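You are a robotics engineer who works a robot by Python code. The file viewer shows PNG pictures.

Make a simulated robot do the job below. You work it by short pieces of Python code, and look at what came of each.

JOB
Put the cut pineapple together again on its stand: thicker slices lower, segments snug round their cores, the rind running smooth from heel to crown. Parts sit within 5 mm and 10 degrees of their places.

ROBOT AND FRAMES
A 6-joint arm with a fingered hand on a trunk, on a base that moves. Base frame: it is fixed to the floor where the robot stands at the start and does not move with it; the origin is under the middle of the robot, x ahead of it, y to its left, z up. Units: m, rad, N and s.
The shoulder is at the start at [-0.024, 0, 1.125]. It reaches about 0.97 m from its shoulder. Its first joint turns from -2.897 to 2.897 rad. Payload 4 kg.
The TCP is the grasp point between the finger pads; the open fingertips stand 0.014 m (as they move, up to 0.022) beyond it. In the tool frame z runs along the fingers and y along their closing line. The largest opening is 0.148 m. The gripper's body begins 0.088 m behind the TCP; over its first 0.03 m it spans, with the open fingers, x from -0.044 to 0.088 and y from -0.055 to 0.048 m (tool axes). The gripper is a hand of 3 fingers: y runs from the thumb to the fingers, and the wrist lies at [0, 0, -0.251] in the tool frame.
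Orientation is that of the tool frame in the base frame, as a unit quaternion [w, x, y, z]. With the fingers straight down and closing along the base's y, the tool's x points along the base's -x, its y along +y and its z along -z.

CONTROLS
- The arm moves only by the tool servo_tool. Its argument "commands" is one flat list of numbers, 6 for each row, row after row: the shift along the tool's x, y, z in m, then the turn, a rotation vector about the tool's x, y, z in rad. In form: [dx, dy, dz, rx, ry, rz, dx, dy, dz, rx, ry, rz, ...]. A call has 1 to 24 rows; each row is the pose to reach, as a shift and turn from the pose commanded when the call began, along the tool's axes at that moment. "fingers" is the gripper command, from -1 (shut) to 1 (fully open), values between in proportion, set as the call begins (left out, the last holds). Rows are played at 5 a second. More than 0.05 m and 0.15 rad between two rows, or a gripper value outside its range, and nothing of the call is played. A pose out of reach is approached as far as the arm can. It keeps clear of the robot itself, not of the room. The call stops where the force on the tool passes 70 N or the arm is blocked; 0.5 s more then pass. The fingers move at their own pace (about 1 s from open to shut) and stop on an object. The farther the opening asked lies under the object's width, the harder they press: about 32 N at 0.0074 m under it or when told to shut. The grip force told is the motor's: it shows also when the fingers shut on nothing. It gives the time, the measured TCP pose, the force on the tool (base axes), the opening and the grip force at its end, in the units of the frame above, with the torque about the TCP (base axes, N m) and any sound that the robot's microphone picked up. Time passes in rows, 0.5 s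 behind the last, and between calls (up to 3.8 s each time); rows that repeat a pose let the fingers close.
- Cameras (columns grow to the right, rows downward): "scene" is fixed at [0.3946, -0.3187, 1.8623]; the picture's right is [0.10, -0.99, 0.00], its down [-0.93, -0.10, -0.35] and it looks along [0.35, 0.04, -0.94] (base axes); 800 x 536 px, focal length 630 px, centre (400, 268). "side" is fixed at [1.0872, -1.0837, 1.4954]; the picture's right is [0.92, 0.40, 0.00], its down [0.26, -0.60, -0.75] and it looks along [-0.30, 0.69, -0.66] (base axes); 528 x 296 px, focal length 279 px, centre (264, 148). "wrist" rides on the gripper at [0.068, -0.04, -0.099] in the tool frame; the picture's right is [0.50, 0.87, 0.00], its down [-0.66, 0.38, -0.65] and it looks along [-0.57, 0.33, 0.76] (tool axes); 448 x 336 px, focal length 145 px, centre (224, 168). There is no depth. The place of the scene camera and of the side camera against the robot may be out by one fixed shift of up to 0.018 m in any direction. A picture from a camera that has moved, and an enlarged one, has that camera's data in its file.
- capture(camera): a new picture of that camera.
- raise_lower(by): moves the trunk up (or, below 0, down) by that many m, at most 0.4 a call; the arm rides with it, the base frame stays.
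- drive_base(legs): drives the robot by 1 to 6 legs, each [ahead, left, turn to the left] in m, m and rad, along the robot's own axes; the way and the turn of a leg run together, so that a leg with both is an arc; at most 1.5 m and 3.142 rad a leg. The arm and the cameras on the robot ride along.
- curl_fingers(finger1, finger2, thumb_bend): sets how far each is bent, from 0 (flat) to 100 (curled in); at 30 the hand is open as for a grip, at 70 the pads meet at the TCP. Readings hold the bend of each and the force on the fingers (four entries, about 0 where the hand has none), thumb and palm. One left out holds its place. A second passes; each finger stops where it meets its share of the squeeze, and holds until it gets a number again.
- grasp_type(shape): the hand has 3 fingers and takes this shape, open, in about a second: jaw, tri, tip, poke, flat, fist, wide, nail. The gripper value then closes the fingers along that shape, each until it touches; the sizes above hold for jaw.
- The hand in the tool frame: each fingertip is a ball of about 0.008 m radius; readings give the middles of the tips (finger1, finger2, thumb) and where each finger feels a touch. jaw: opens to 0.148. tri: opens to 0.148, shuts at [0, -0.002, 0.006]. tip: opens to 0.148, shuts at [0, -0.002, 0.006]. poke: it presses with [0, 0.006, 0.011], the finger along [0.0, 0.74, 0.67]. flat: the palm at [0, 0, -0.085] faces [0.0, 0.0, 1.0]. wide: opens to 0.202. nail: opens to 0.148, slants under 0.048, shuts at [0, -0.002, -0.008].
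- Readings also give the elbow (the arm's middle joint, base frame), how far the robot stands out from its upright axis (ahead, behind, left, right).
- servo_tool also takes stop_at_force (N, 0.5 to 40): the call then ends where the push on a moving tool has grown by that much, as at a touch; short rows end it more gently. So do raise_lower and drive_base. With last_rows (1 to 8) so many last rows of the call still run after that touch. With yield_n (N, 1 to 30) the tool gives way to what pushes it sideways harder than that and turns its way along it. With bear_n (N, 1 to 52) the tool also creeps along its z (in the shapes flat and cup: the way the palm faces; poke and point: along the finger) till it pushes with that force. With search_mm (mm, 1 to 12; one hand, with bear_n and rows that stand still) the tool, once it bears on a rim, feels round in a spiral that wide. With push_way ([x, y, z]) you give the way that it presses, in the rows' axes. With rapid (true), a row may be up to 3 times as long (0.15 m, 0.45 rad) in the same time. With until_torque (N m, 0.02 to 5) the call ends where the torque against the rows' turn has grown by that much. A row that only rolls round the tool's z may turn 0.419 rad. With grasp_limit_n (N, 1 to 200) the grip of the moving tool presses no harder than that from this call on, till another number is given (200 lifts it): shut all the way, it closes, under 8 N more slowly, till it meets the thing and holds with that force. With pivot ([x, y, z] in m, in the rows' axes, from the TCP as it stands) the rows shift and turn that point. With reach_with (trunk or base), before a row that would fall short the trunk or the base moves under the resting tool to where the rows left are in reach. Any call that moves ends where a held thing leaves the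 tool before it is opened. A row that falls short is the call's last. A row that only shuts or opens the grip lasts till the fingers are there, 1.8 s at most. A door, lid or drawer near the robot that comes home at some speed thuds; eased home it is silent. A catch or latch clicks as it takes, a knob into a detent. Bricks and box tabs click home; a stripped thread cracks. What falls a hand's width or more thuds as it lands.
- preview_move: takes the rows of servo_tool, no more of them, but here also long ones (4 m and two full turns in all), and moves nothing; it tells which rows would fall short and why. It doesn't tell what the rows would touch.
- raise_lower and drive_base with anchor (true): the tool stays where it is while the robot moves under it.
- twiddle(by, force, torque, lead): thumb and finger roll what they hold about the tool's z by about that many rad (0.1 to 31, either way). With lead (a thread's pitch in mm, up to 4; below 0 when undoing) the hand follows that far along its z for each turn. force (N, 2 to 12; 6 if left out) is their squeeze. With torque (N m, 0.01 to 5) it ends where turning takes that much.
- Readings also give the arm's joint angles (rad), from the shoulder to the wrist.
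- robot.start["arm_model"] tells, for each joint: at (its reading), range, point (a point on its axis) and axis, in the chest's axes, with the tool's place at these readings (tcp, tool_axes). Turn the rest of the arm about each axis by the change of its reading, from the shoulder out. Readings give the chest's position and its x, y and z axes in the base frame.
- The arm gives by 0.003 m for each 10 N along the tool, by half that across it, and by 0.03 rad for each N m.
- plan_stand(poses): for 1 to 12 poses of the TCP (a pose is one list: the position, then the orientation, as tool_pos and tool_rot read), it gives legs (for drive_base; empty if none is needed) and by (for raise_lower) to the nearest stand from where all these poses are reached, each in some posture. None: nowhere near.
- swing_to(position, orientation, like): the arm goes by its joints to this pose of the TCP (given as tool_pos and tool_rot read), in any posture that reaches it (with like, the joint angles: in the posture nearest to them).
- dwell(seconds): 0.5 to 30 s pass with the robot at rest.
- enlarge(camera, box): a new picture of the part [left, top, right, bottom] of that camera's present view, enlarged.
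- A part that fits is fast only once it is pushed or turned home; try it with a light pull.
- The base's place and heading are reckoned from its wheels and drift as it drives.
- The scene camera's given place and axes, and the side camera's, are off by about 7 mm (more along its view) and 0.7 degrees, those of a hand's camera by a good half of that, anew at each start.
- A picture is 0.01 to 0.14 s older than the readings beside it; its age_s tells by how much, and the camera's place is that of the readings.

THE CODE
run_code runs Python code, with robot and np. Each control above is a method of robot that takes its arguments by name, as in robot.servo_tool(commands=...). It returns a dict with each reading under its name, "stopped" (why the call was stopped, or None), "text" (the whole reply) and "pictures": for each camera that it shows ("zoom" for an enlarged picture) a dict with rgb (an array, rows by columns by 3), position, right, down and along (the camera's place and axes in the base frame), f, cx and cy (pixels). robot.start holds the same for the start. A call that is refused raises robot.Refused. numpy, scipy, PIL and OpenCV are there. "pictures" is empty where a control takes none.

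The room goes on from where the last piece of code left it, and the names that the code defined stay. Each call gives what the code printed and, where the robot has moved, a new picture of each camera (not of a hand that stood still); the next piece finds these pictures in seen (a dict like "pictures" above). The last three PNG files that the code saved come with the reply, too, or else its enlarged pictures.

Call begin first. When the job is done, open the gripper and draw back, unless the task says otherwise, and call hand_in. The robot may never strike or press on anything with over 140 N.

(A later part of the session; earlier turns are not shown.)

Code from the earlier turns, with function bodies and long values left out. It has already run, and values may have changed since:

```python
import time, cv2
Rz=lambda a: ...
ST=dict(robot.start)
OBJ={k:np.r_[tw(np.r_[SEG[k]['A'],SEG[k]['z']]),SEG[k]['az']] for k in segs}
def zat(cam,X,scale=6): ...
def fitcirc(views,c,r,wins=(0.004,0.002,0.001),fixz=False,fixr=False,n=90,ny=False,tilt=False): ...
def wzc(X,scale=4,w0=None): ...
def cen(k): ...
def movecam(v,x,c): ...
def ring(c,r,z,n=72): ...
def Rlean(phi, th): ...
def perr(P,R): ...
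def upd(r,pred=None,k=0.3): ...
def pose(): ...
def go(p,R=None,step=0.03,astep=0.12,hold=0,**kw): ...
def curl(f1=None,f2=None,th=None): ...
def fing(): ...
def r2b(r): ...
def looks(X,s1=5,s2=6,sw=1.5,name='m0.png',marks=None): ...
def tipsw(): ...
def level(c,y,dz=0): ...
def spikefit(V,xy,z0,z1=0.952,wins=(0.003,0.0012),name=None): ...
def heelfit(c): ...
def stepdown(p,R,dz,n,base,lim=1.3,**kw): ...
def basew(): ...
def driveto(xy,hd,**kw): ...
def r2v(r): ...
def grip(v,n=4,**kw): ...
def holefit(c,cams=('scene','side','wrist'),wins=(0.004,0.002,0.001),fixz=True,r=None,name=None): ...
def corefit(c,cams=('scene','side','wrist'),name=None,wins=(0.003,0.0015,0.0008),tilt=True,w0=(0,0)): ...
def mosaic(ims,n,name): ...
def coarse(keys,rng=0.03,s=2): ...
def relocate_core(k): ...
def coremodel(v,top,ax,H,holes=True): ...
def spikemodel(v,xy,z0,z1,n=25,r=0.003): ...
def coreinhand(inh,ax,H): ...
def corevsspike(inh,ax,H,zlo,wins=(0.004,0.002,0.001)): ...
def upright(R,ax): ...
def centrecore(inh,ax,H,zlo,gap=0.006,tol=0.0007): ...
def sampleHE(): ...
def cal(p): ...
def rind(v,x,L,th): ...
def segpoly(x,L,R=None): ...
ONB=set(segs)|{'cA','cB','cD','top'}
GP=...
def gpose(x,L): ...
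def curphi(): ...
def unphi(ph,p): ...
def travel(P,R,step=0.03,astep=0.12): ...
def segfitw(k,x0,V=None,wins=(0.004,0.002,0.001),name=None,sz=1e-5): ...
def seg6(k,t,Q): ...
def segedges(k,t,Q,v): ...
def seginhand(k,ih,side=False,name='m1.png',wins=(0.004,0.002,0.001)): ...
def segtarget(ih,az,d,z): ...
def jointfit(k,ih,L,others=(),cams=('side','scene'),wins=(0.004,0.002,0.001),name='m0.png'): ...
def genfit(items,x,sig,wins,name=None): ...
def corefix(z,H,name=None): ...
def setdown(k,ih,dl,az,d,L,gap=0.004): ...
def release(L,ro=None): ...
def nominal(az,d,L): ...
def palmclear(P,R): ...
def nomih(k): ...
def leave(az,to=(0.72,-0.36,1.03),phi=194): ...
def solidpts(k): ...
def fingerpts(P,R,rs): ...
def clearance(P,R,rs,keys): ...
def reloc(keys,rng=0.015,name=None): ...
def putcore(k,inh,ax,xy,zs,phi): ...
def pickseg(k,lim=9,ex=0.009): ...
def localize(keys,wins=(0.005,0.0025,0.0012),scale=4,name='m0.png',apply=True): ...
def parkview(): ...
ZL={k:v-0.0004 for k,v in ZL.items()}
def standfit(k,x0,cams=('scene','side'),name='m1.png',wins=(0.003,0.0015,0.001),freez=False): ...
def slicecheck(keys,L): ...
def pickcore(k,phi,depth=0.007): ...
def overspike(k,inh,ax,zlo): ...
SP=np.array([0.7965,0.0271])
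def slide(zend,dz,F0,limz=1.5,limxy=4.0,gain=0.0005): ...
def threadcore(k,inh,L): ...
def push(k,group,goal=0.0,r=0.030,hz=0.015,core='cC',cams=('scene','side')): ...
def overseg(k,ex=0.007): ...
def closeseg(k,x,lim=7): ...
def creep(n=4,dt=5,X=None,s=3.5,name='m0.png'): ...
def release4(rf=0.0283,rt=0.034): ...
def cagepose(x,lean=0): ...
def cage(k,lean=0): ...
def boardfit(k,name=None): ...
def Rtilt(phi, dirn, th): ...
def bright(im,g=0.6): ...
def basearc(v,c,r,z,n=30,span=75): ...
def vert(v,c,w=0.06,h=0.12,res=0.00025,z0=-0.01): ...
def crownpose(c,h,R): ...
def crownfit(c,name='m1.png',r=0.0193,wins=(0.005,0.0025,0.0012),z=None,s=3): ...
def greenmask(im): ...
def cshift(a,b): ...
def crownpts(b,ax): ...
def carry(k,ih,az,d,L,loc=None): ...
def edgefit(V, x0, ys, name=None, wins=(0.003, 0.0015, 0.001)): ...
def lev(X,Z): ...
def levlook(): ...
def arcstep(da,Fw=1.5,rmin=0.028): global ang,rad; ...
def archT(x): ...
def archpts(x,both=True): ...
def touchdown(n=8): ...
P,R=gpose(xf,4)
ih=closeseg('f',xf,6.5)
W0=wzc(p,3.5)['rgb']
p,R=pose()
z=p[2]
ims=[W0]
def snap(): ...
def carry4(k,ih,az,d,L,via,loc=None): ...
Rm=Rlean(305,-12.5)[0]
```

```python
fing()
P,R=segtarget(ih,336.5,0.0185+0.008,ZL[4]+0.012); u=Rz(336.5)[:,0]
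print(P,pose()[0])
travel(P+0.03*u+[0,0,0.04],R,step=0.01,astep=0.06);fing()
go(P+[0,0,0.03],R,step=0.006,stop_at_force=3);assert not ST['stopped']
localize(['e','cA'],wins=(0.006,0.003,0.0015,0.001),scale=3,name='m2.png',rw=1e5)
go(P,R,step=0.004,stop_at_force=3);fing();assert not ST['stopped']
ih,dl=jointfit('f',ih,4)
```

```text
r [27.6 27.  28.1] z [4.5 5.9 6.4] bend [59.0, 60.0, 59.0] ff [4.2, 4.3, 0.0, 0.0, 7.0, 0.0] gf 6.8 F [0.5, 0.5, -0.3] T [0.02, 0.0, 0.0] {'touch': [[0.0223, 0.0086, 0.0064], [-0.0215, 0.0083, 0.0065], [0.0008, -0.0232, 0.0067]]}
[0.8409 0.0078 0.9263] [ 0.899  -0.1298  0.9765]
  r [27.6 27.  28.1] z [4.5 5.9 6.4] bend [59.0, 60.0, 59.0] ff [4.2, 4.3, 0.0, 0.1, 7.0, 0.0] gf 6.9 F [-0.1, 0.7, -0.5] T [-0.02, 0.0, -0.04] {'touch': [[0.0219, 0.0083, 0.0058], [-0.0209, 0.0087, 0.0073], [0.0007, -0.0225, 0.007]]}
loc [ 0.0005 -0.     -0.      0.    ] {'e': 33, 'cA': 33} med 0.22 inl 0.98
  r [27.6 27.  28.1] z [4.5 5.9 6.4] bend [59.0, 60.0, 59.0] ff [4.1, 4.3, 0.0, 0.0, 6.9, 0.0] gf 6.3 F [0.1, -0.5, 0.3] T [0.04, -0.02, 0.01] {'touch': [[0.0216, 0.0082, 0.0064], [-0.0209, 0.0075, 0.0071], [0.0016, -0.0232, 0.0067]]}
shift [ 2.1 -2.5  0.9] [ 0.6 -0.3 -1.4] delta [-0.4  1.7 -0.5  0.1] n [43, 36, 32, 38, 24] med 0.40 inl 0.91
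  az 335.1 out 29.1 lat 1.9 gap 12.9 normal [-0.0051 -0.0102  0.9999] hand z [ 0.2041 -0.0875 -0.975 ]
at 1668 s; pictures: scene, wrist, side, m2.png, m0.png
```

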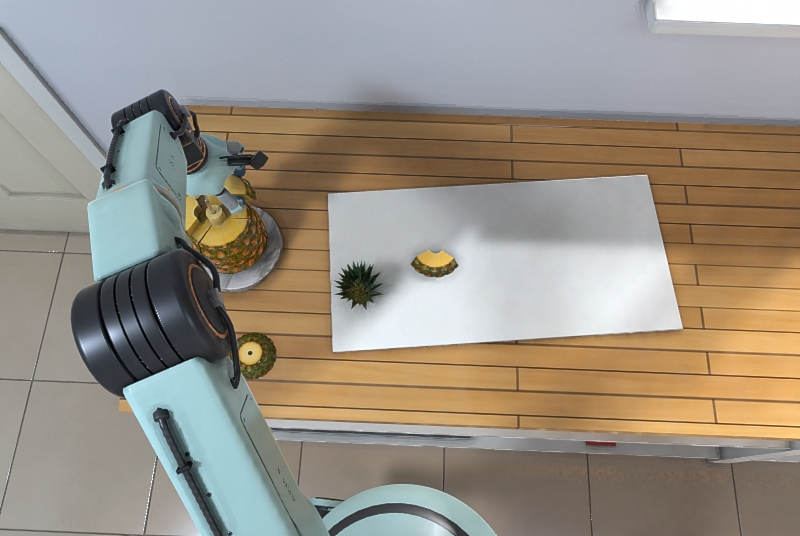

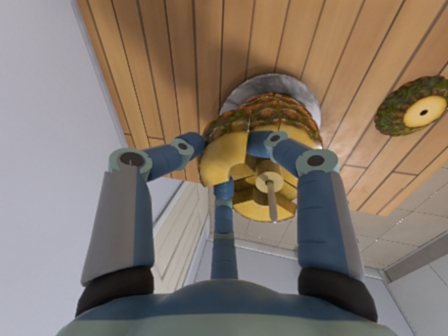

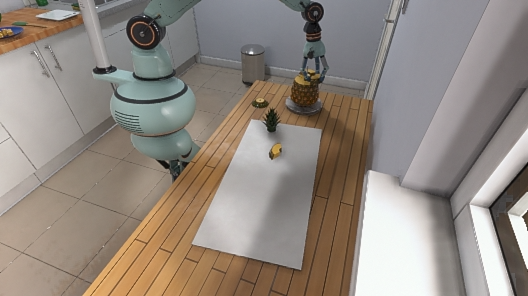

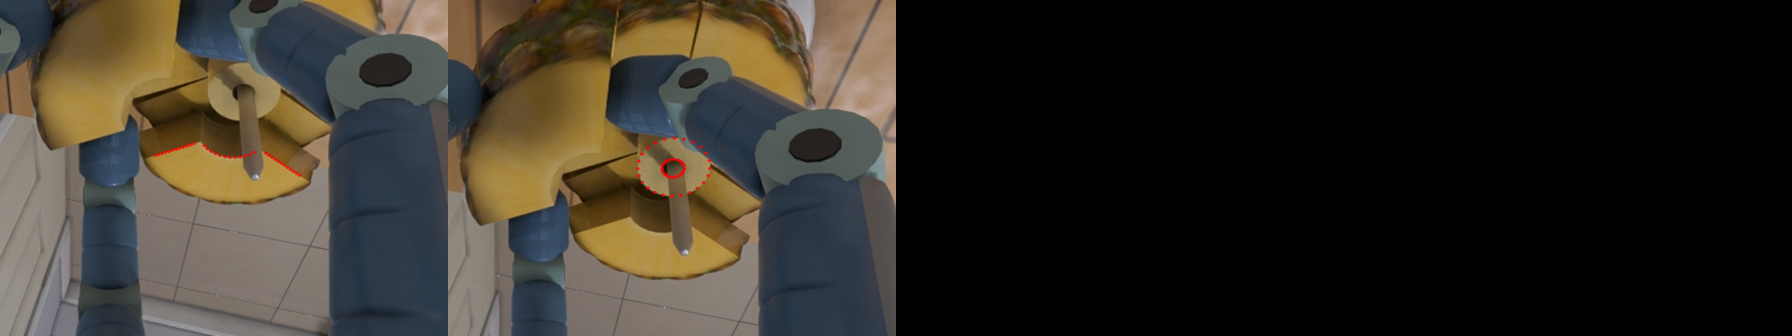

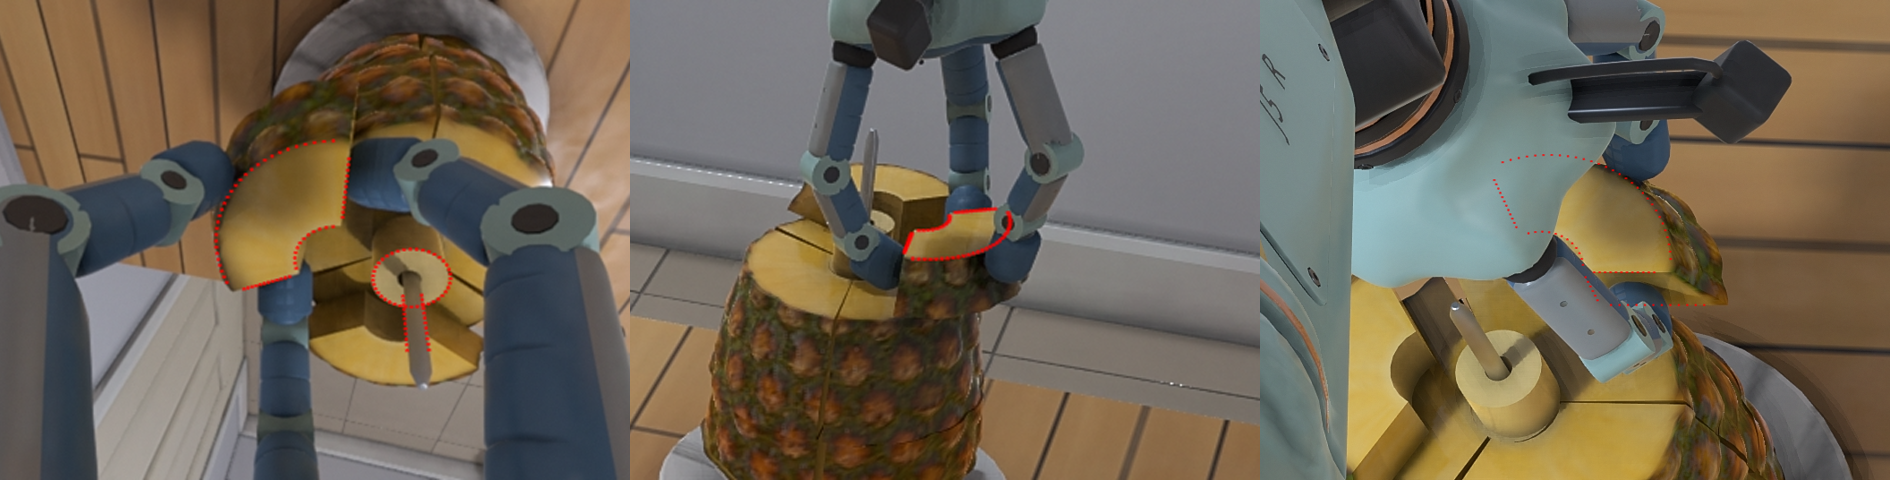

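```python
for d in [0.0175,0.0185,0.0195]:
    P,R=segtarget(ih,336.5,d,ZL[4])
    print(d,[clearance(P,R,[r]*3,['e']) for r in (0.0275,0.030,0.036)], [round(float(np.linalg.norm(F[:,:2]-SP,axis=1)[F[:,2]<ZL[4]+0.008].min())*1000,1) for F in fingerpts(P,R,[0.0275]*3)],[round(float(F[:,2].min()-ZL[3])*1000,1) for F in fingerpts(P,R,[0.0275]*3)])
```

```text
0.0175 [[(48.3, 'e'), (-4.2, 'e'), (62.2, 'e')], [(49.8, 'e'), (-5.6, 'e'), (64.3, 'e')], [(53.6, 'e'), (-8.2, 'e'), (69.4, 'e')]] [34.5, 34.8, 66.6] [8.0, 7.5, 17.5]
0.0185 [[(48.8, 'e'), (-3.6, 'e'), (63.1, 'e')], [(50.2, 'e'), (-4.8, 'e'), (65.2, 'e')], [(54.0, 'e'), (-7.6, 'e'), (70.3, 'e')]] [35.2, 35.4, 67.6] [8.0, 7.5, 17.5]
0.0195 [[(49.2, 'e'), (-3.1, 'e'), (63.9, 'e')], [(50.7, 'e'), (-4.1, 'e'), (66.1, 'e')], [(54.3, 'e'), (-7.4, 'e'), (71.1, 'e')]] [35.9, 36.1, 68.6] [8.0, 7.5, 17.5]
at 1668 s; pictures: none, as the robot has not moved
```

```python
P,R=segtarget(ih,334.5,0.019,ZL[4]);print(clearance(P,R,[0.0275]*3,['e']))
ih,dl=setdown('f',ih,dl,334.5,0.019,4)
fing()
ih,dl=jointfit('f',ih,4,wins=(0.002,0.001))
```

```text
[(49.4, 'e'), (-2.4, 'e'), (64.6, 'e')]
shift [-0.  -0.3  0.4] [-0.1 -0.4  0. ] delta [-1.   1.3 -2.1  0.2] n [45, 34, 34, 38, 24] med 0.38 inl 0.90
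  az 334.7 out 19.1 lat -1.0 gap 2.8 normal [-0.0147  0.0057  0.9999] hand z [ 0.2063 -0.1031 -0.973 ]
shift [-0.1  0.3 -0.4] [-0.1  0.1 -0. ] delta [-1.4  1.1 -0.8  0.5] n [46, 33, 35, 37, 24] med 0.43 inl 0.92
  az 334.6 out 18.2 lat 0.3 gap 4.7 normal [0.0062 0.0003 1.    ] hand z [ 0.1879 -0.0964 -0.9774]
F0 [ 0.3   0.07 -0.34] ff [4.2, 4.4, 0.0, 0.0, 6.9, 0.1]
1 [ 0.2 -0.  -0.2]; 2 [-0.  -0.  -0.3]; 3 [-0.2 -0.2 -0.1]; 4 [-0.4 -0.2  1.1]; 
  r [27.2 26.9 28.1] z [5.7 5.9 6.4] bend [59.0, 60.0, 59.0] ff [4.3, 4.1, 0.1, 0.0, 7.1, 0.1] gf 6.9 F [-1.1, 0.2, -0.5] T [0.0, -0.03, -0.01] {'touch': [[0.0209, 0.0087, 0.0063], [-0.0215, 0.0081, 0.0062], [0.001, -0.023, 0.0068]]}
shift [ 0.1 -0.6  0.8] [ 0.3 -0.1 -0.4] delta [-1.5  1.9 -0.8  0.1] n [45, 33, 34, 37, 24] med 0.38 inl 0.88
  az 334.5 out 18.1 lat 0.3 gap 0.1 normal [ 0.0077 -0.0062  1.    ] hand z [ 0.1843 -0.0938 -0.9784]
at 1678 s; pictures: scene, wrist, side, m0.png
```

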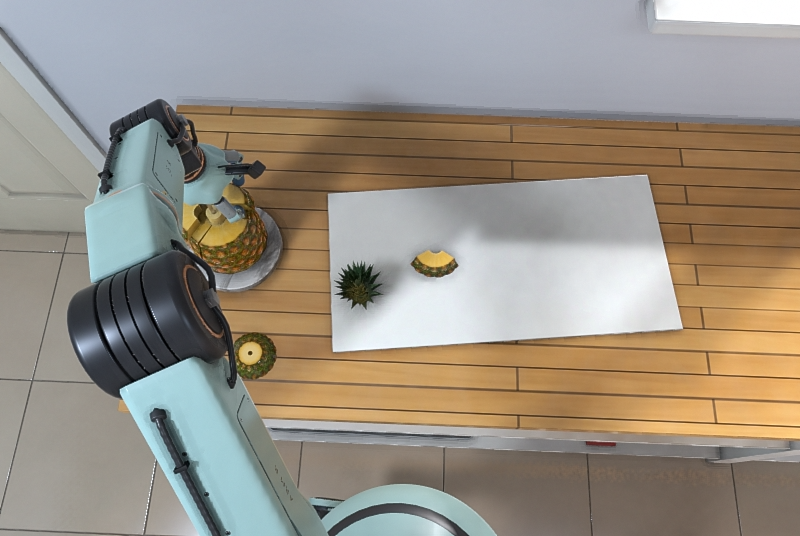

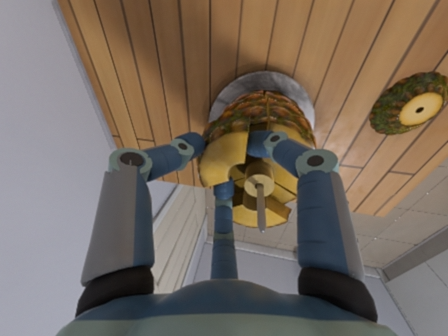

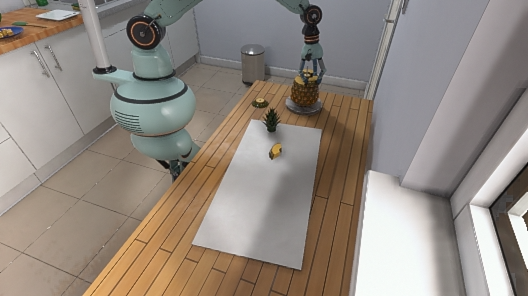

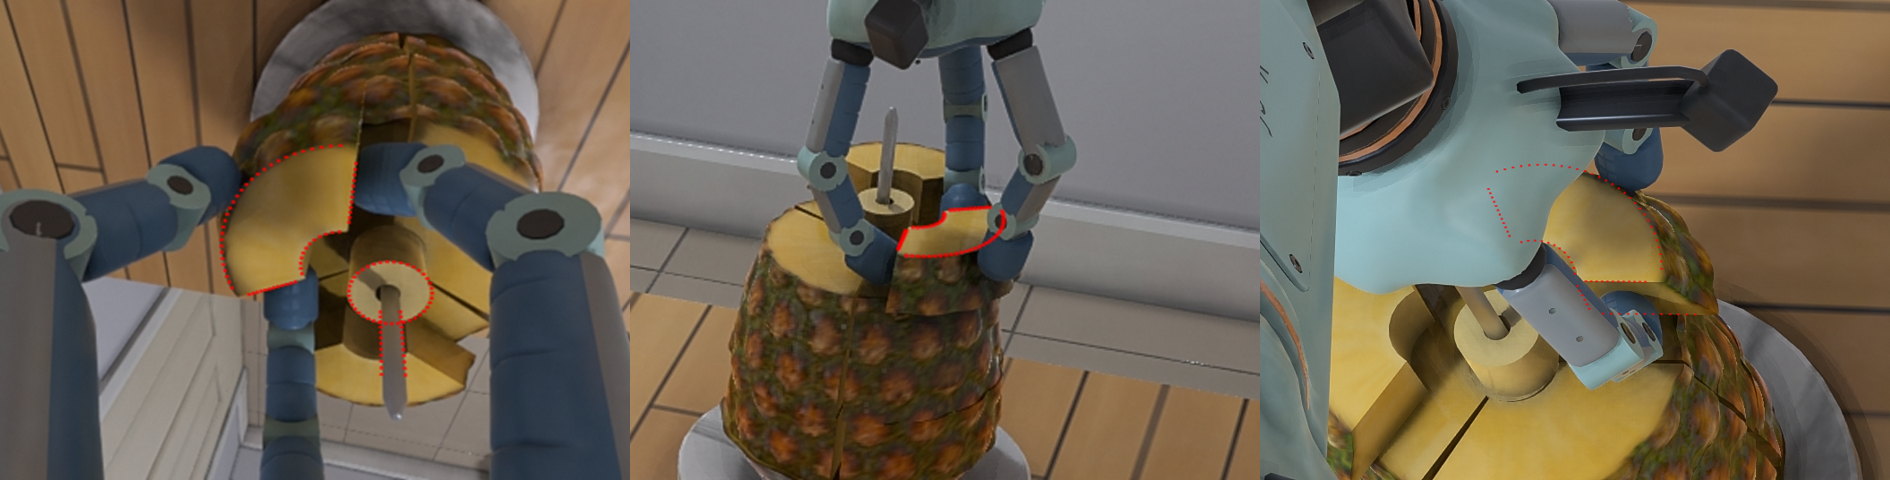

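```python
curl(r2b(0.0295),r2b(0.0295),r2b(0.036));r=upd(robot.dwell(seconds=1.0),k=0);fing()
ih,dl=jointfit('f',ih,4,wins=(0.002,0.001))
```

```text
r [30.2 29.3 37.8] z [5.  4.7 5.7] bend [58.0, 59.0, 54.0] ff [0.1, 0.1, 0.0, 0.1, 0.1, 0.0] gf 0.2 F [-0.3, 0.1, 0.1] T [0.04, -0.01, -0.02] {}
  r [29.1 29.3 37.8] z [4.6 4.7 5.7] bend [58.0, 59.0, 54.0] ff [0.1, 0.0, 0.0, 0.0, 0.1, 0.0] gf 0.0 F [-0.1, 0.8, -0.1] T [0.01, 0.01, -0.01] {}
shift [-0.6  0.6 -2.1] [0.2 1.  1. ] delta [-0.5 -0.9  2.1  0.2] n [58, 50, 26, 37, 24] med 0.38 inl 0.84
  az 335.5 out 19.5 lat -2.4 gap 0.9 normal [ 0.0238 -0.0082  0.9997] hand z [ 0.1854 -0.0954 -0.978 ]
at 1680 s; pictures: scene, wrist, side, m0.png
```

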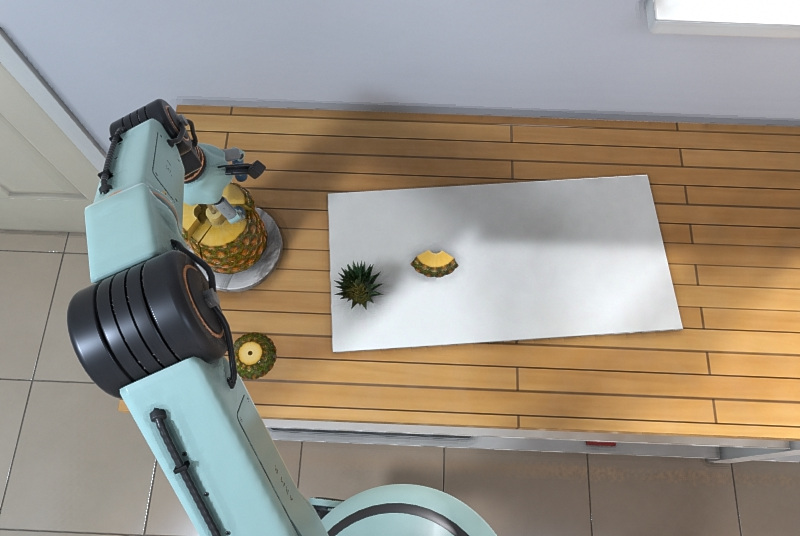

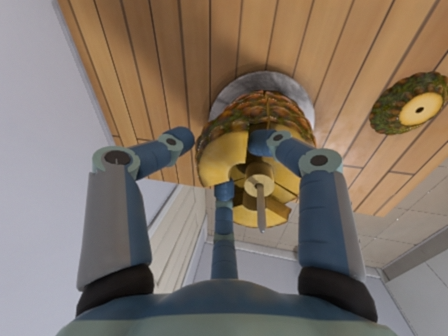

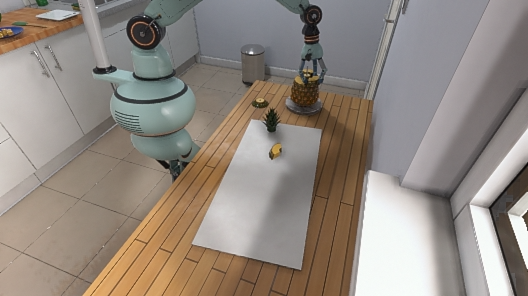

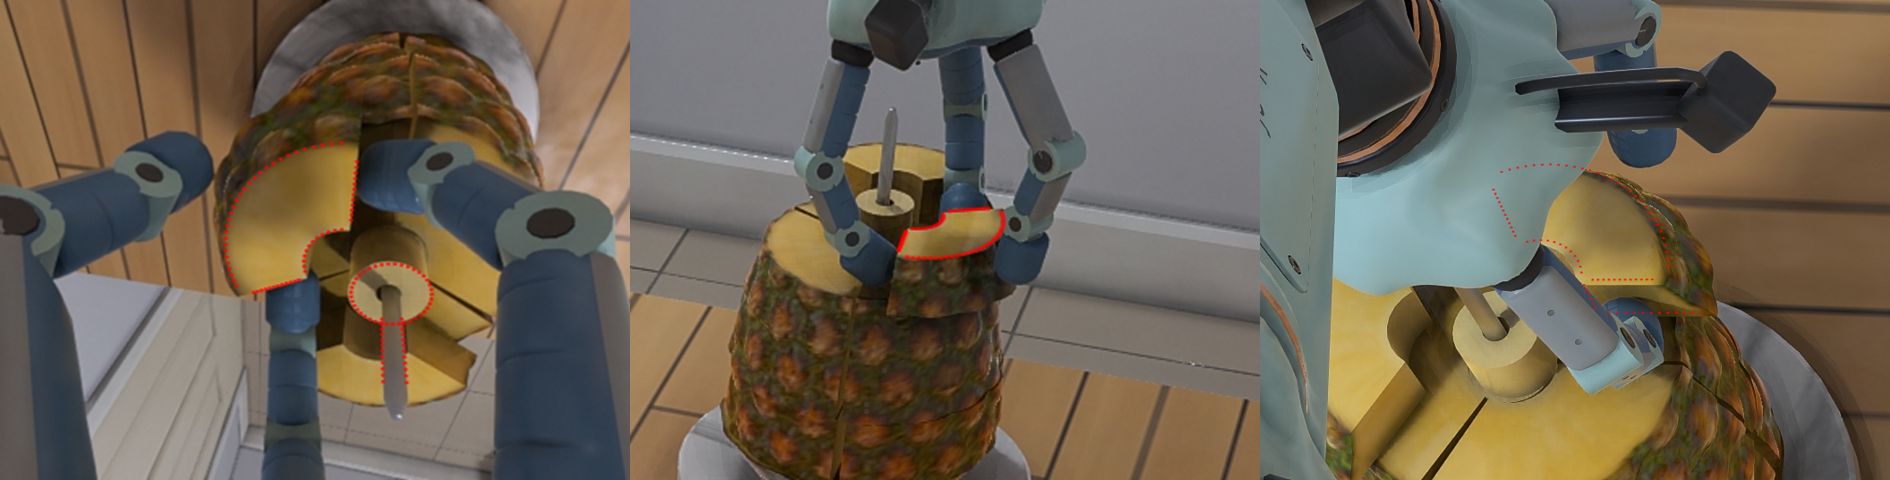

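```python
p,R=pose();go(p+[0,0,0.006],R,step=0.0015,stop_at_force=2.5);fing();assert not ST['stopped']
go(p+[0,0,0.024],R,step=0.003,stop_at_force=2.5);fing();assert not ST['stopped']
leave(337)
ONB.discard('f')
s=spikefit([zat('scene',np.r_[SP,0.93]),zat('side',np.r_[SP,0.93])],SP,0.925);print(s,SP)
standfit('f',nominal(335,0.019,4));standfit('e',OBJ['e'],name='m2.png');print(ONB)
```

```text
r [29.1 29.6 37.8] z [4.6 4.1 5.7] bend [58.0, 59.0, 54.0] ff [0.0, 0.1, 0.1, 0.0, 0.0, 0.1] gf 0.0 F [0.3, 0.6, 0.0] T [-0.02, 0.01, 0.01] {}
  r [29.1 29.6 37.8] z [4.6 4.1 5.7] bend [58.0, 59.0, 54.0] ff [0.1, 0.1, 0.0, 0.0, 0.0, 0.1] gf 0.1 F [0.0, 0.4, -0.3] T [0.03, -0.01, 0.02] {}
spike [0.7965 0.0273 0.003 ] [50, 50] med 0.15
[0.7965 0.0273] [0.7965 0.0271]
f az 335.4 out 18.1 lat -0.8 dz -0.0 n [36, 36] med 0.15 inl 0.99
e az 97.5 out 18.1 lat -1.4 dz -0.0 n [36, 36] med 0.21 inl 0.99
{'top', 'c'}
at 1690 s; pictures: scene, wrist, side, m1.png, m2.png
```

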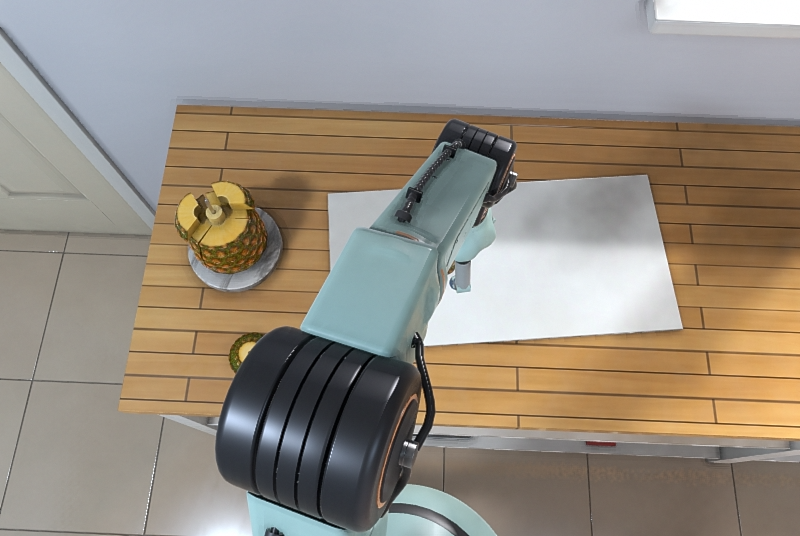

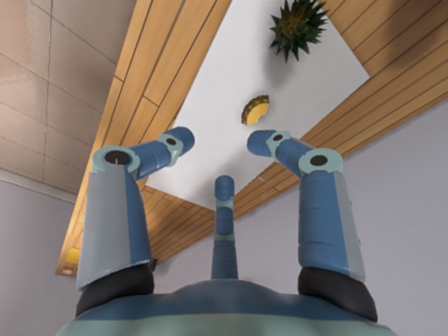

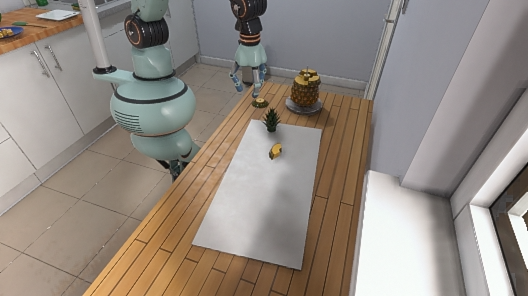

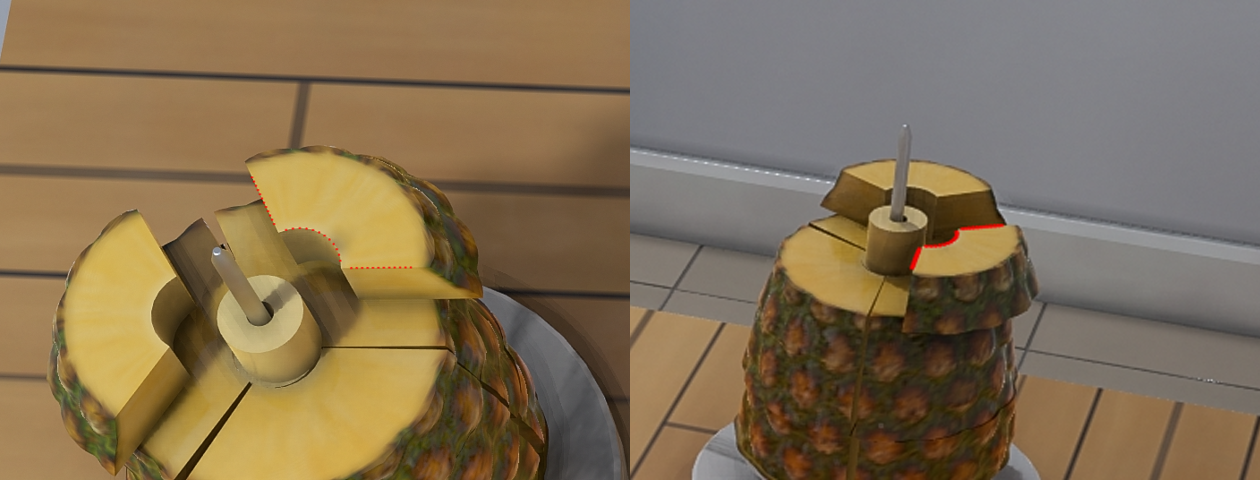

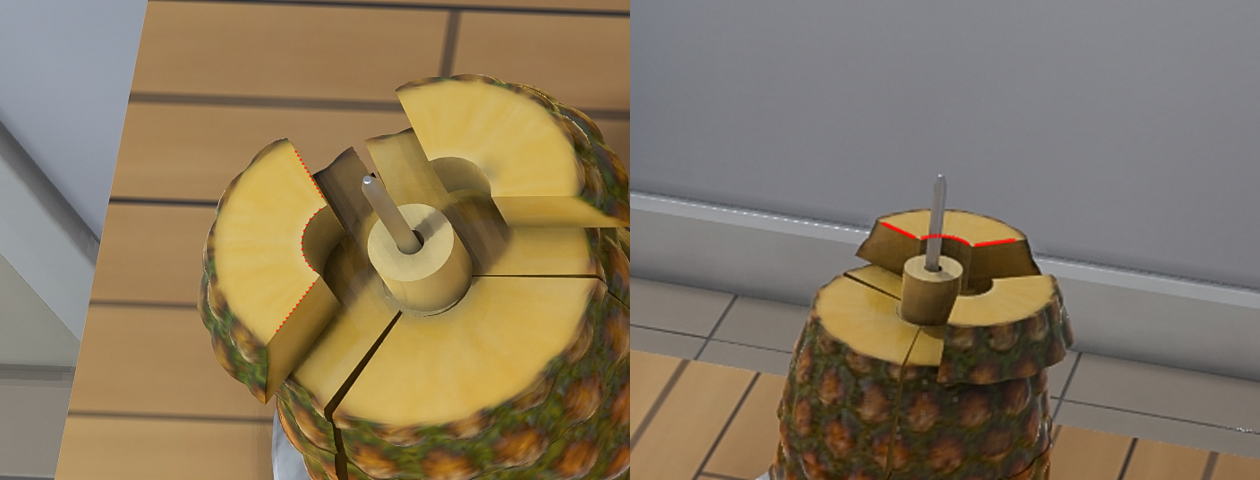

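```python
print(GP[4],OBJ['c'])
for az in (215,216.5,218):
    P,R=segtarget(ih,az,0.0185,ZL[4]);print(az,[clearance(P,R,[r]*3,['e','f'])[:2] for r in (0.0275,0.0293)])
GP[4]['dep']=0.0092
x=overseg('c')
```

```text
{'a': 0.0232, 'lean': -12.5, 'dep': 0.0098, 'r': 0.0292} [   0.8287   -0.339     0.7893 -176.1447]
215 [[(-1.5, 'e'), (-2.7, 'f')], [(-2.2, 'e'), (-3.4, 'f')]]
216.5 [[(-0.8, 'e'), (-3.3, 'f')], [(-1.6, 'e'), (-4.3, 'f')]]
218 [[(-0.0, 'e'), (-4.1, 'f')], [(-0.9, 'e'), (-5.1, 'f')]]
  r [35.4 36.1 36.3] z [5.  6.1 6. ] bend [55.0, 55.0, 55.0] ff [0.1, 0.0, 0.0, 0.0, 0.0, 0.0] gf 0.0 F [-0.2, 0.0, 0.5] T [0.0, 0.05, -0.01] {}
c [   0.8313   -0.3397    0.7893 -176.2025] moved [ 2.6 -0.6 -0.  -0.1] n [36] med 0.11 inl 1.00
c [   0.8305   -0.3387    0.7893 -176.2695] moved [-0.8  1.  -0.  -0.1] n [36] med 0.14 inl 1.00
  r [35.4 36.1 36.3] z [5.  6.1 6. ] bend [55.0, 55.0, 55.0] ff [0.0, 0.1, 0.0, 0.0, 0.0, 0.0] gf 0.2 F [0.5, 0.0, 0.0] T [0.03, 0.0, -0.02] {}
[-0.03, -0.15, 0.07]
c [   0.8307   -0.3391    0.7893 -176.2014] moved [ 0.2 -0.4 -0.   0.1] n [25] med 0.08 inl 1.00
err (array([ 0. ,  0.1, -0. ]), array([0.18, 0.42, 0.09]))
at 1698 s; pictures: scene, wrist, side, m2.png
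```

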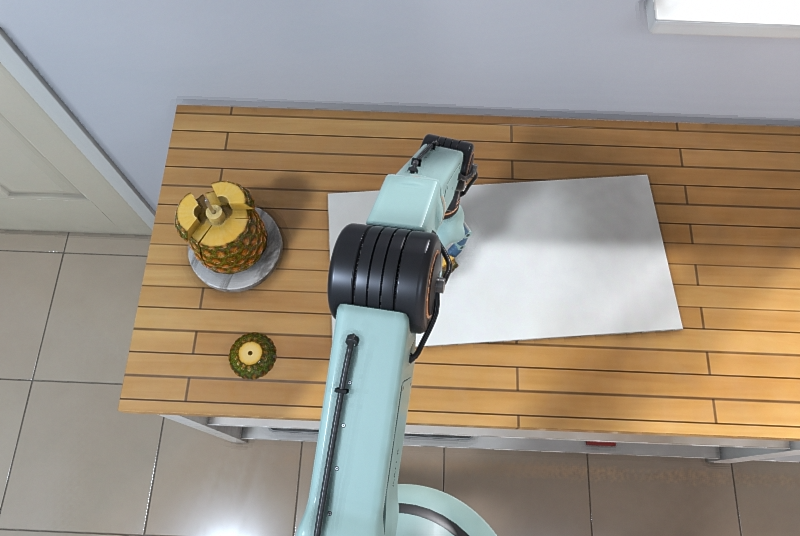

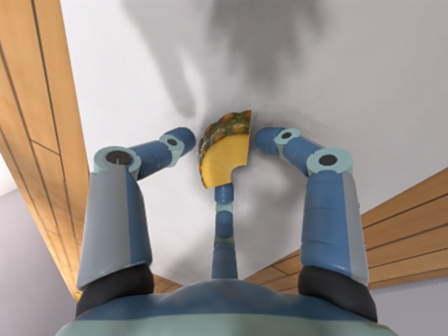

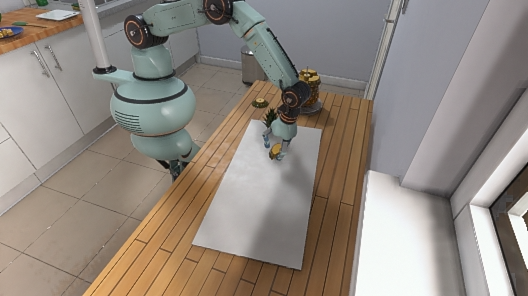

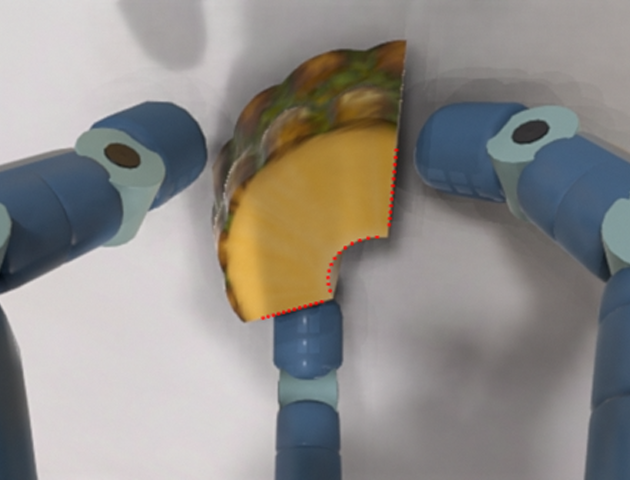

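```python
ih=closeseg('c',x,6.5)
creep(2,5)
ih2=seginhand('c',ih)
```

```text
r [27.8 28.1 26.4] z [4.3 4.9 5.9] bend [59.0, 59.0, 59.0] ff [4.5, 4.6, 0.1, 0.0, 6.0, 0.0] gf 6.3 F [-0.6, 0.1, -0.2] T [-0.02, 0.0, 0.01] {'touch': [[0.0199, 0.0088, 0.0056], [-0.0211, 0.0095, 0.0071], [-0.0001, -0.021, 0.0071]]}
[0.08, 0.16, 0.16]
  r [27.8 28.1 26.4] z [4.3 4.9 5.9] bend [59.0, 60.0, 59.0] ff [4.4, 4.7, 0.0, 0.1, 6.4, 0.0] gf 6.5 F [0.5, -0.1, -0.3] T [-0.01, 0.01, 0.01] {'touch': [[0.021, 0.0093, 0.0062], [-0.0209, 0.0088, 0.0067], [0.0002, -0.0212, 0.0069]]}
[0.15, -0.16, -0.32]
inhand shift mm [-0.1 -1.6 -4.4] rot deg [-1.4 -3.6 -0.6] normal [-0.0635  0.0245  0.9977] n [47] med 0.29 inl 0.96
[-0.01, 0.01, -0.33]  r [27.8 27.1 27.8] z [4.4 4.7 5.8] bend [60.0, 60.0, 60.0] ff [4.6, 4.7, 0.0, 0.0, 6.6, 0.0] gf 6.5 F [0.0, 0.7, -0.3] T [0.0, -0.02, -0.01] {'touch': [[0.0207, 0.0082, 0.0068], [-0.021, 0.0082, 0.0071], [-0.0003, -0.0219, 0.0075]]}
[0.01, -0.06, -0.4]  r [28.5 27.2 27.8] z [6.  6.4 5.8] bend [60.0, 60.0, 60.0] ff [4.3, 4.2, 0.0, 0.1, 6.7, 0.0] gf 6.9 F [-0.6, 0.6, -0.8] T [0.02, 0.02, 0.02] {'touch': [[0.0219, 0.0079, 0.0075], [-0.0209, 0.0077, 0.0068], [-0.0004, -0.021, 0.0075]]}
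inhand shift mm [-3.  -0.1  0.1] rot deg [-0.4  3.2 -0.4] normal [0.0558 0.0066 0.9984] n [37] med 0.22 inl 0.89
at 1712 s; pictures: scene, wrist, side, m0.png, m1.png
```

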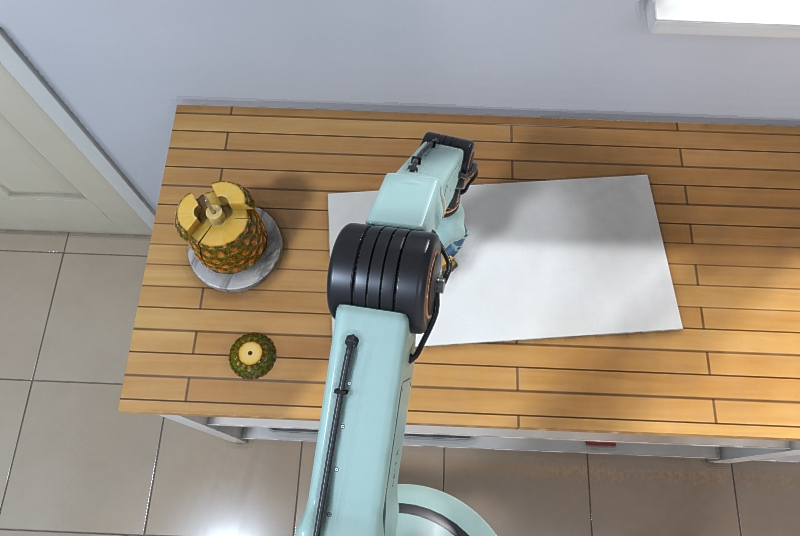

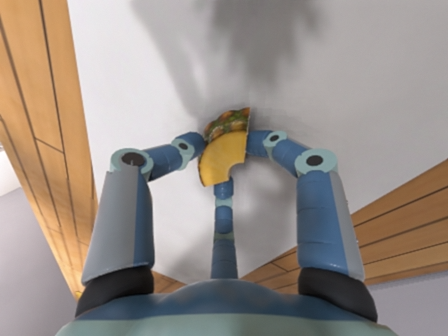

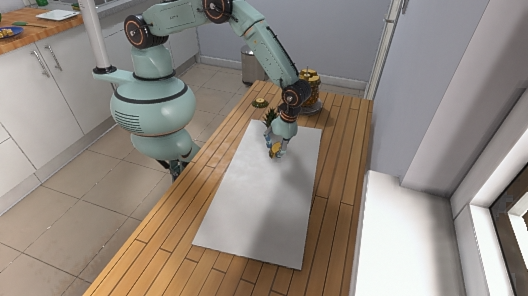

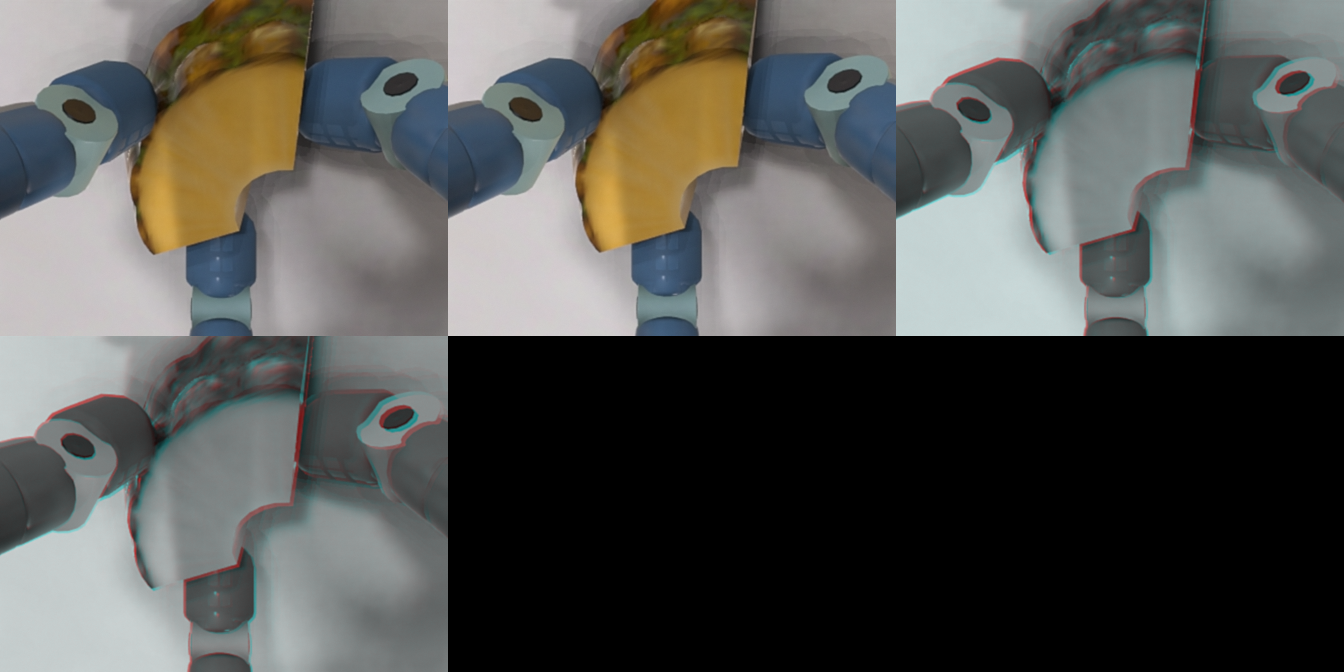

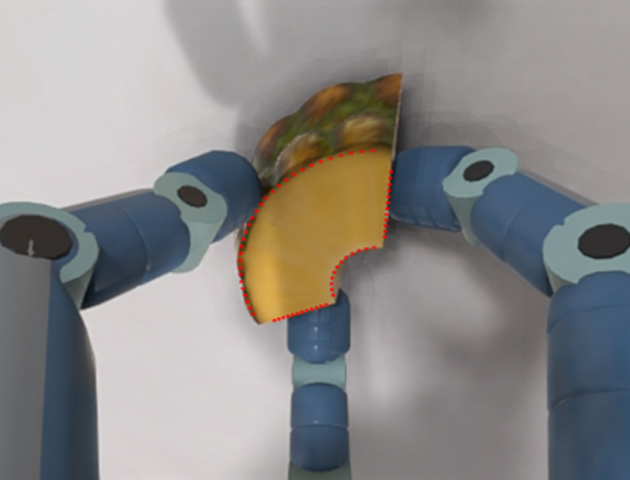

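```python
a=wzc(pose()[0],3.5)['rgb']
p,R=pose();Pt,Rt=segtarget(ih,215.5,0.0185,ZL[4])
go(p+[0,0,0.008],R,step=0.003)
travel(p+[0,0,0.008],Rt,step=0.01,astep=0.06);fing()
go(p+[0.02,0,0.008],Rt,step=0.012);go(p+[0,0,0.022],Rt,step=0.012);go(p+[0,0,0.008],Rt,step=0.012);fing()
creep(2,5)
b=wzc(pose()[0],3.5)['rgb']
g=[cv2.cvtColor(i,cv2.COLOR_RGB2GRAY) for i in (a,b)]
mosaic([a,b,np.dstack([g[0],g[1],g[1]])],3,'m1.png')
```

```text
r [28.5 27.2 27.8] z [6.  6.4 5.8] bend [60.0, 60.0, 60.0] ff [4.2, 4.1, 0.0, 0.1, 6.7, 0.0] gf 5.9 F [-0.2, 0.2, -1.2] T [0.02, 0.02, -0.03] {'touch': [[0.0219, 0.0074, 0.006], [-0.0212, 0.0081, 0.0072], [0.0001, -0.022, 0.0072]]}
  r [27.  27.2 26.5] z [5.7 6.4 5.3] bend [59.0, 59.0, 59.0] ff [4.5, 4.9, 0.0, 0.0, 7.4, 0.0] gf 6.7 F [-0.4, 0.3, -0.3] T [0.02, -0.02, -0.01] {'touch': [[0.0213, 0.0081, 0.0069], [-0.0203, 0.0079, 0.0063], [-0.0004, -0.0227, 0.0075]]}
[-0.09, -0.05, -0.46]  r [27.5 27.5 26.5] z [6.1 6.  5.3] bend [59.0, 60.0, 59.0] ff [4.9, 4.6, 0.0, 0.0, 7.4, 0.1] gf 6.7 F [-0.7, 0.2, 0.2] T [-0.01, 0.01, 0.01] {'touch': [[0.0203, 0.0075, 0.0073], [-0.0209, 0.0075, 0.0072], [-0.0002, -0.0223, 0.0072]]}
[-0.01, 0.05, -0.63]  r [27.8 27.1 26.5] z [5.7 5.9 5.3] bend [60.0, 59.0, 59.0] ff [4.9, 4.4, 0.1, 0.0, 7.2, 0.0] gf 6.4 F [-1.1, 0.1, 0.2] T [0.01, -0.02, 0.01] {'touch': [[0.0207, 0.0085, 0.0067], [-0.0203, 0.0083, 0.0075], [0.0007, -0.0206, 0.0073]]}
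at 1728 s; pictures: scene, wrist, side, m0.png, m1.png
```

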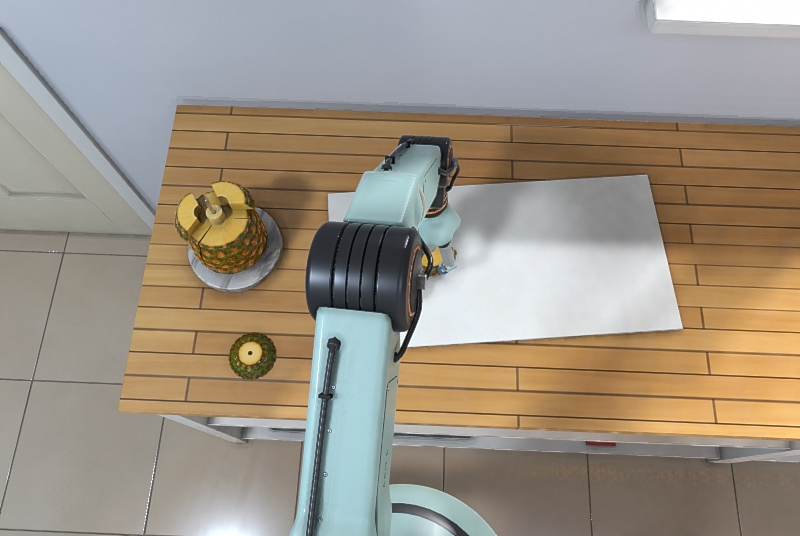

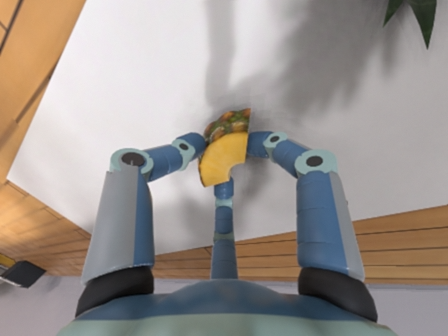

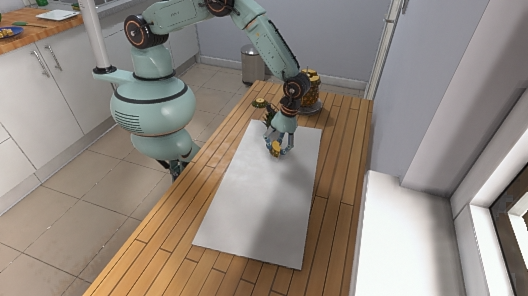

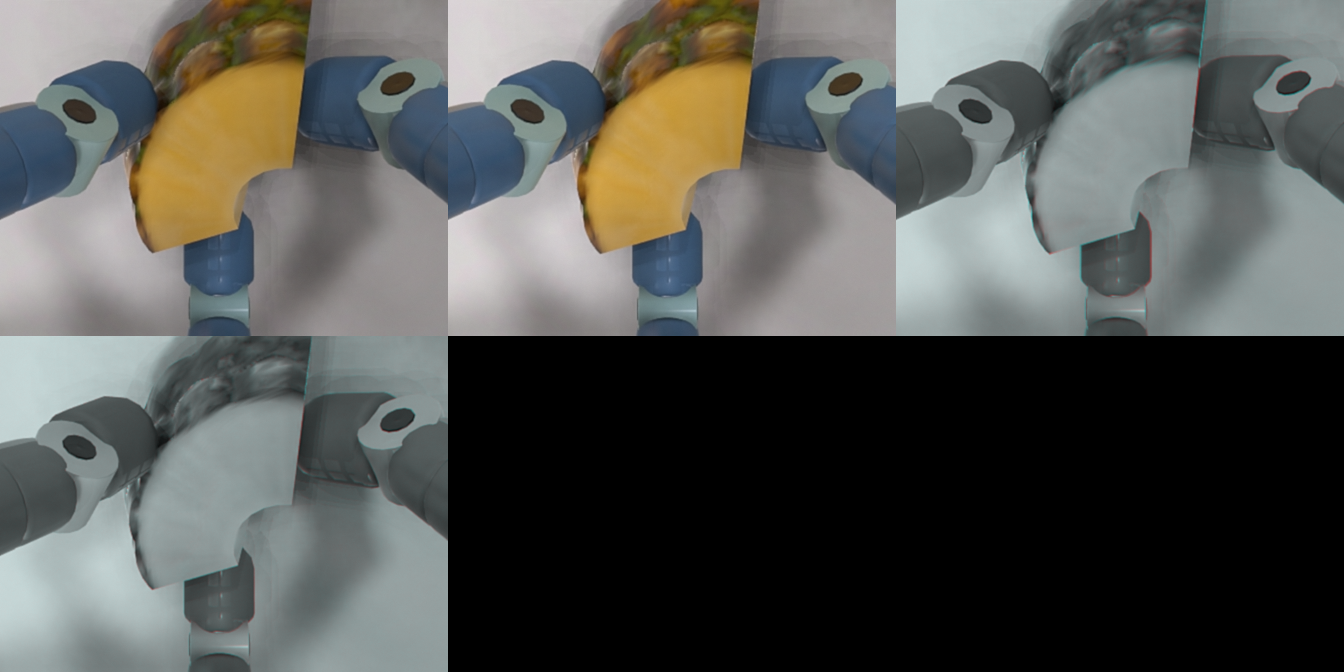

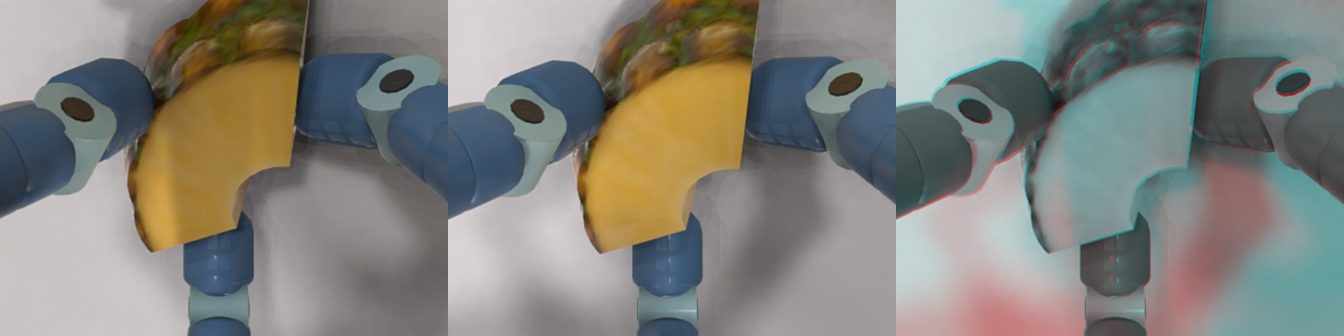

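```python
P,R=segtarget(ih,215.5,0.0185+0.008,ZL[4]+0.012); u=Rz(215.5)[:,0]
for q in [(0.835,-0.32,0.82),(0.84,-0.20,0.84),(0.785,-0.115,0.975)]:
    travel(q,R,step=0.012,astep=0.06);fing()
travel(P+0.03*u+[0,0,0.04],R,step=0.01,astep=0.06);fing()
go(P+[0,0,0.03],R,step=0.006,stop_at_force=3);assert not ST['stopped']
localize(['e','f','cA'],wins=(0.006,0.003,0.0015,0.001),scale=3,name='m2.png',rw=1e5)
go(P,R,step=0.004,stop_at_force=3);fing();assert not ST['stopped']
ih,dl=jointfit('c',ih,4)
```

```text
r [27.4 27.1 26.5] z [4.9 5.9 5.3] bend [60.0, 59.0, 59.0] ff [5.0, 4.0, 0.0, 0.1, 6.8, 0.0] gf 6.3 F [0.0, -0.3, -0.5] T [0.02, 0.01, -0.01] {'touch': [[0.0201, 0.0086, 0.007], [-0.0215, 0.0069, 0.0067], [-0.0004, -0.0223, 0.0065]]}
  r [27.4 27.1 26.5] z [4.9 5.9 5.3] bend [60.0, 59.0, 59.0] ff [4.9, 3.9, 0.1, 0.1, 6.8, 0.1] gf 6.8 F [-0.4, 0.3, -0.8] T [0.01, 0.02, -0.03] {'touch': [[0.0209, 0.0081, 0.0061], [-0.0215, 0.0078, 0.0069], [0.0006, -0.0215, 0.0073]]}
  r [27.  27.1 26.5] z [5.7 5.9 5.3] bend [60.0, 59.0, 59.0] ff [4.9, 4.2, 0.1, 0.0, 7.1, 0.0] gf 6.5 F [0.3, 0.4, -0.7] T [0.0, 0.04, 0.0] {'touch': [[0.0213, 0.0083, 0.0064], [-0.0212, 0.0076, 0.0073], [0.0, -0.0219, 0.0065]]}
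  r [27.  27.1 26.5] z [5.7 5.9 5.3] bend [60.0, 59.0, 59.0] ff [4.9, 4.1, 0.0, 0.1, 7.0, 0.1] gf 6.4 F [1.4, -0.3, -0.3] T [0.0, 0.0, -0.02] {'touch': [[0.0209, 0.0081, 0.0071], [-0.0207, 0.0075, 0.0063], [0.0, -0.0226, 0.0071]]}
loc [-0.0004 -0.0005 -0.     -0.    ] {'e': 5, 'f': 32, 'cA': 26} med 0.12 inl 0.95
  r [27.2 27.1 27.3] z [4.7 5.3 6.6] bend [60.0, 60.0, 59.0] ff [4.2, 4.5, 0.0, 0.0, 6.9, 0.0] gf 5.9 F [0.6, -0.3, -0.5] T [-0.01, 0.01, 0.0] {'touch': [[0.0206, 0.0087, 0.007], [-0.0212, 0.0083, 0.0068], [0.0006, -0.0222, 0.0069]]}
shift [-2.  -1.3 -0.8] [0.8 0.4 0.7] delta [-0.4  1.  -0.2  0. ] n [49, 51, 28, 38, 24] med 0.45 inl 0.94
  az 216.4 out 27.7 lat -1.8 gap 11.2 normal [ 0.0089 -0.0157  0.9998] hand z [-0.1852 -0.1261 -0.9746]
at 1742 s; pictures: scene, wrist, side, m2.png, m0.png
```

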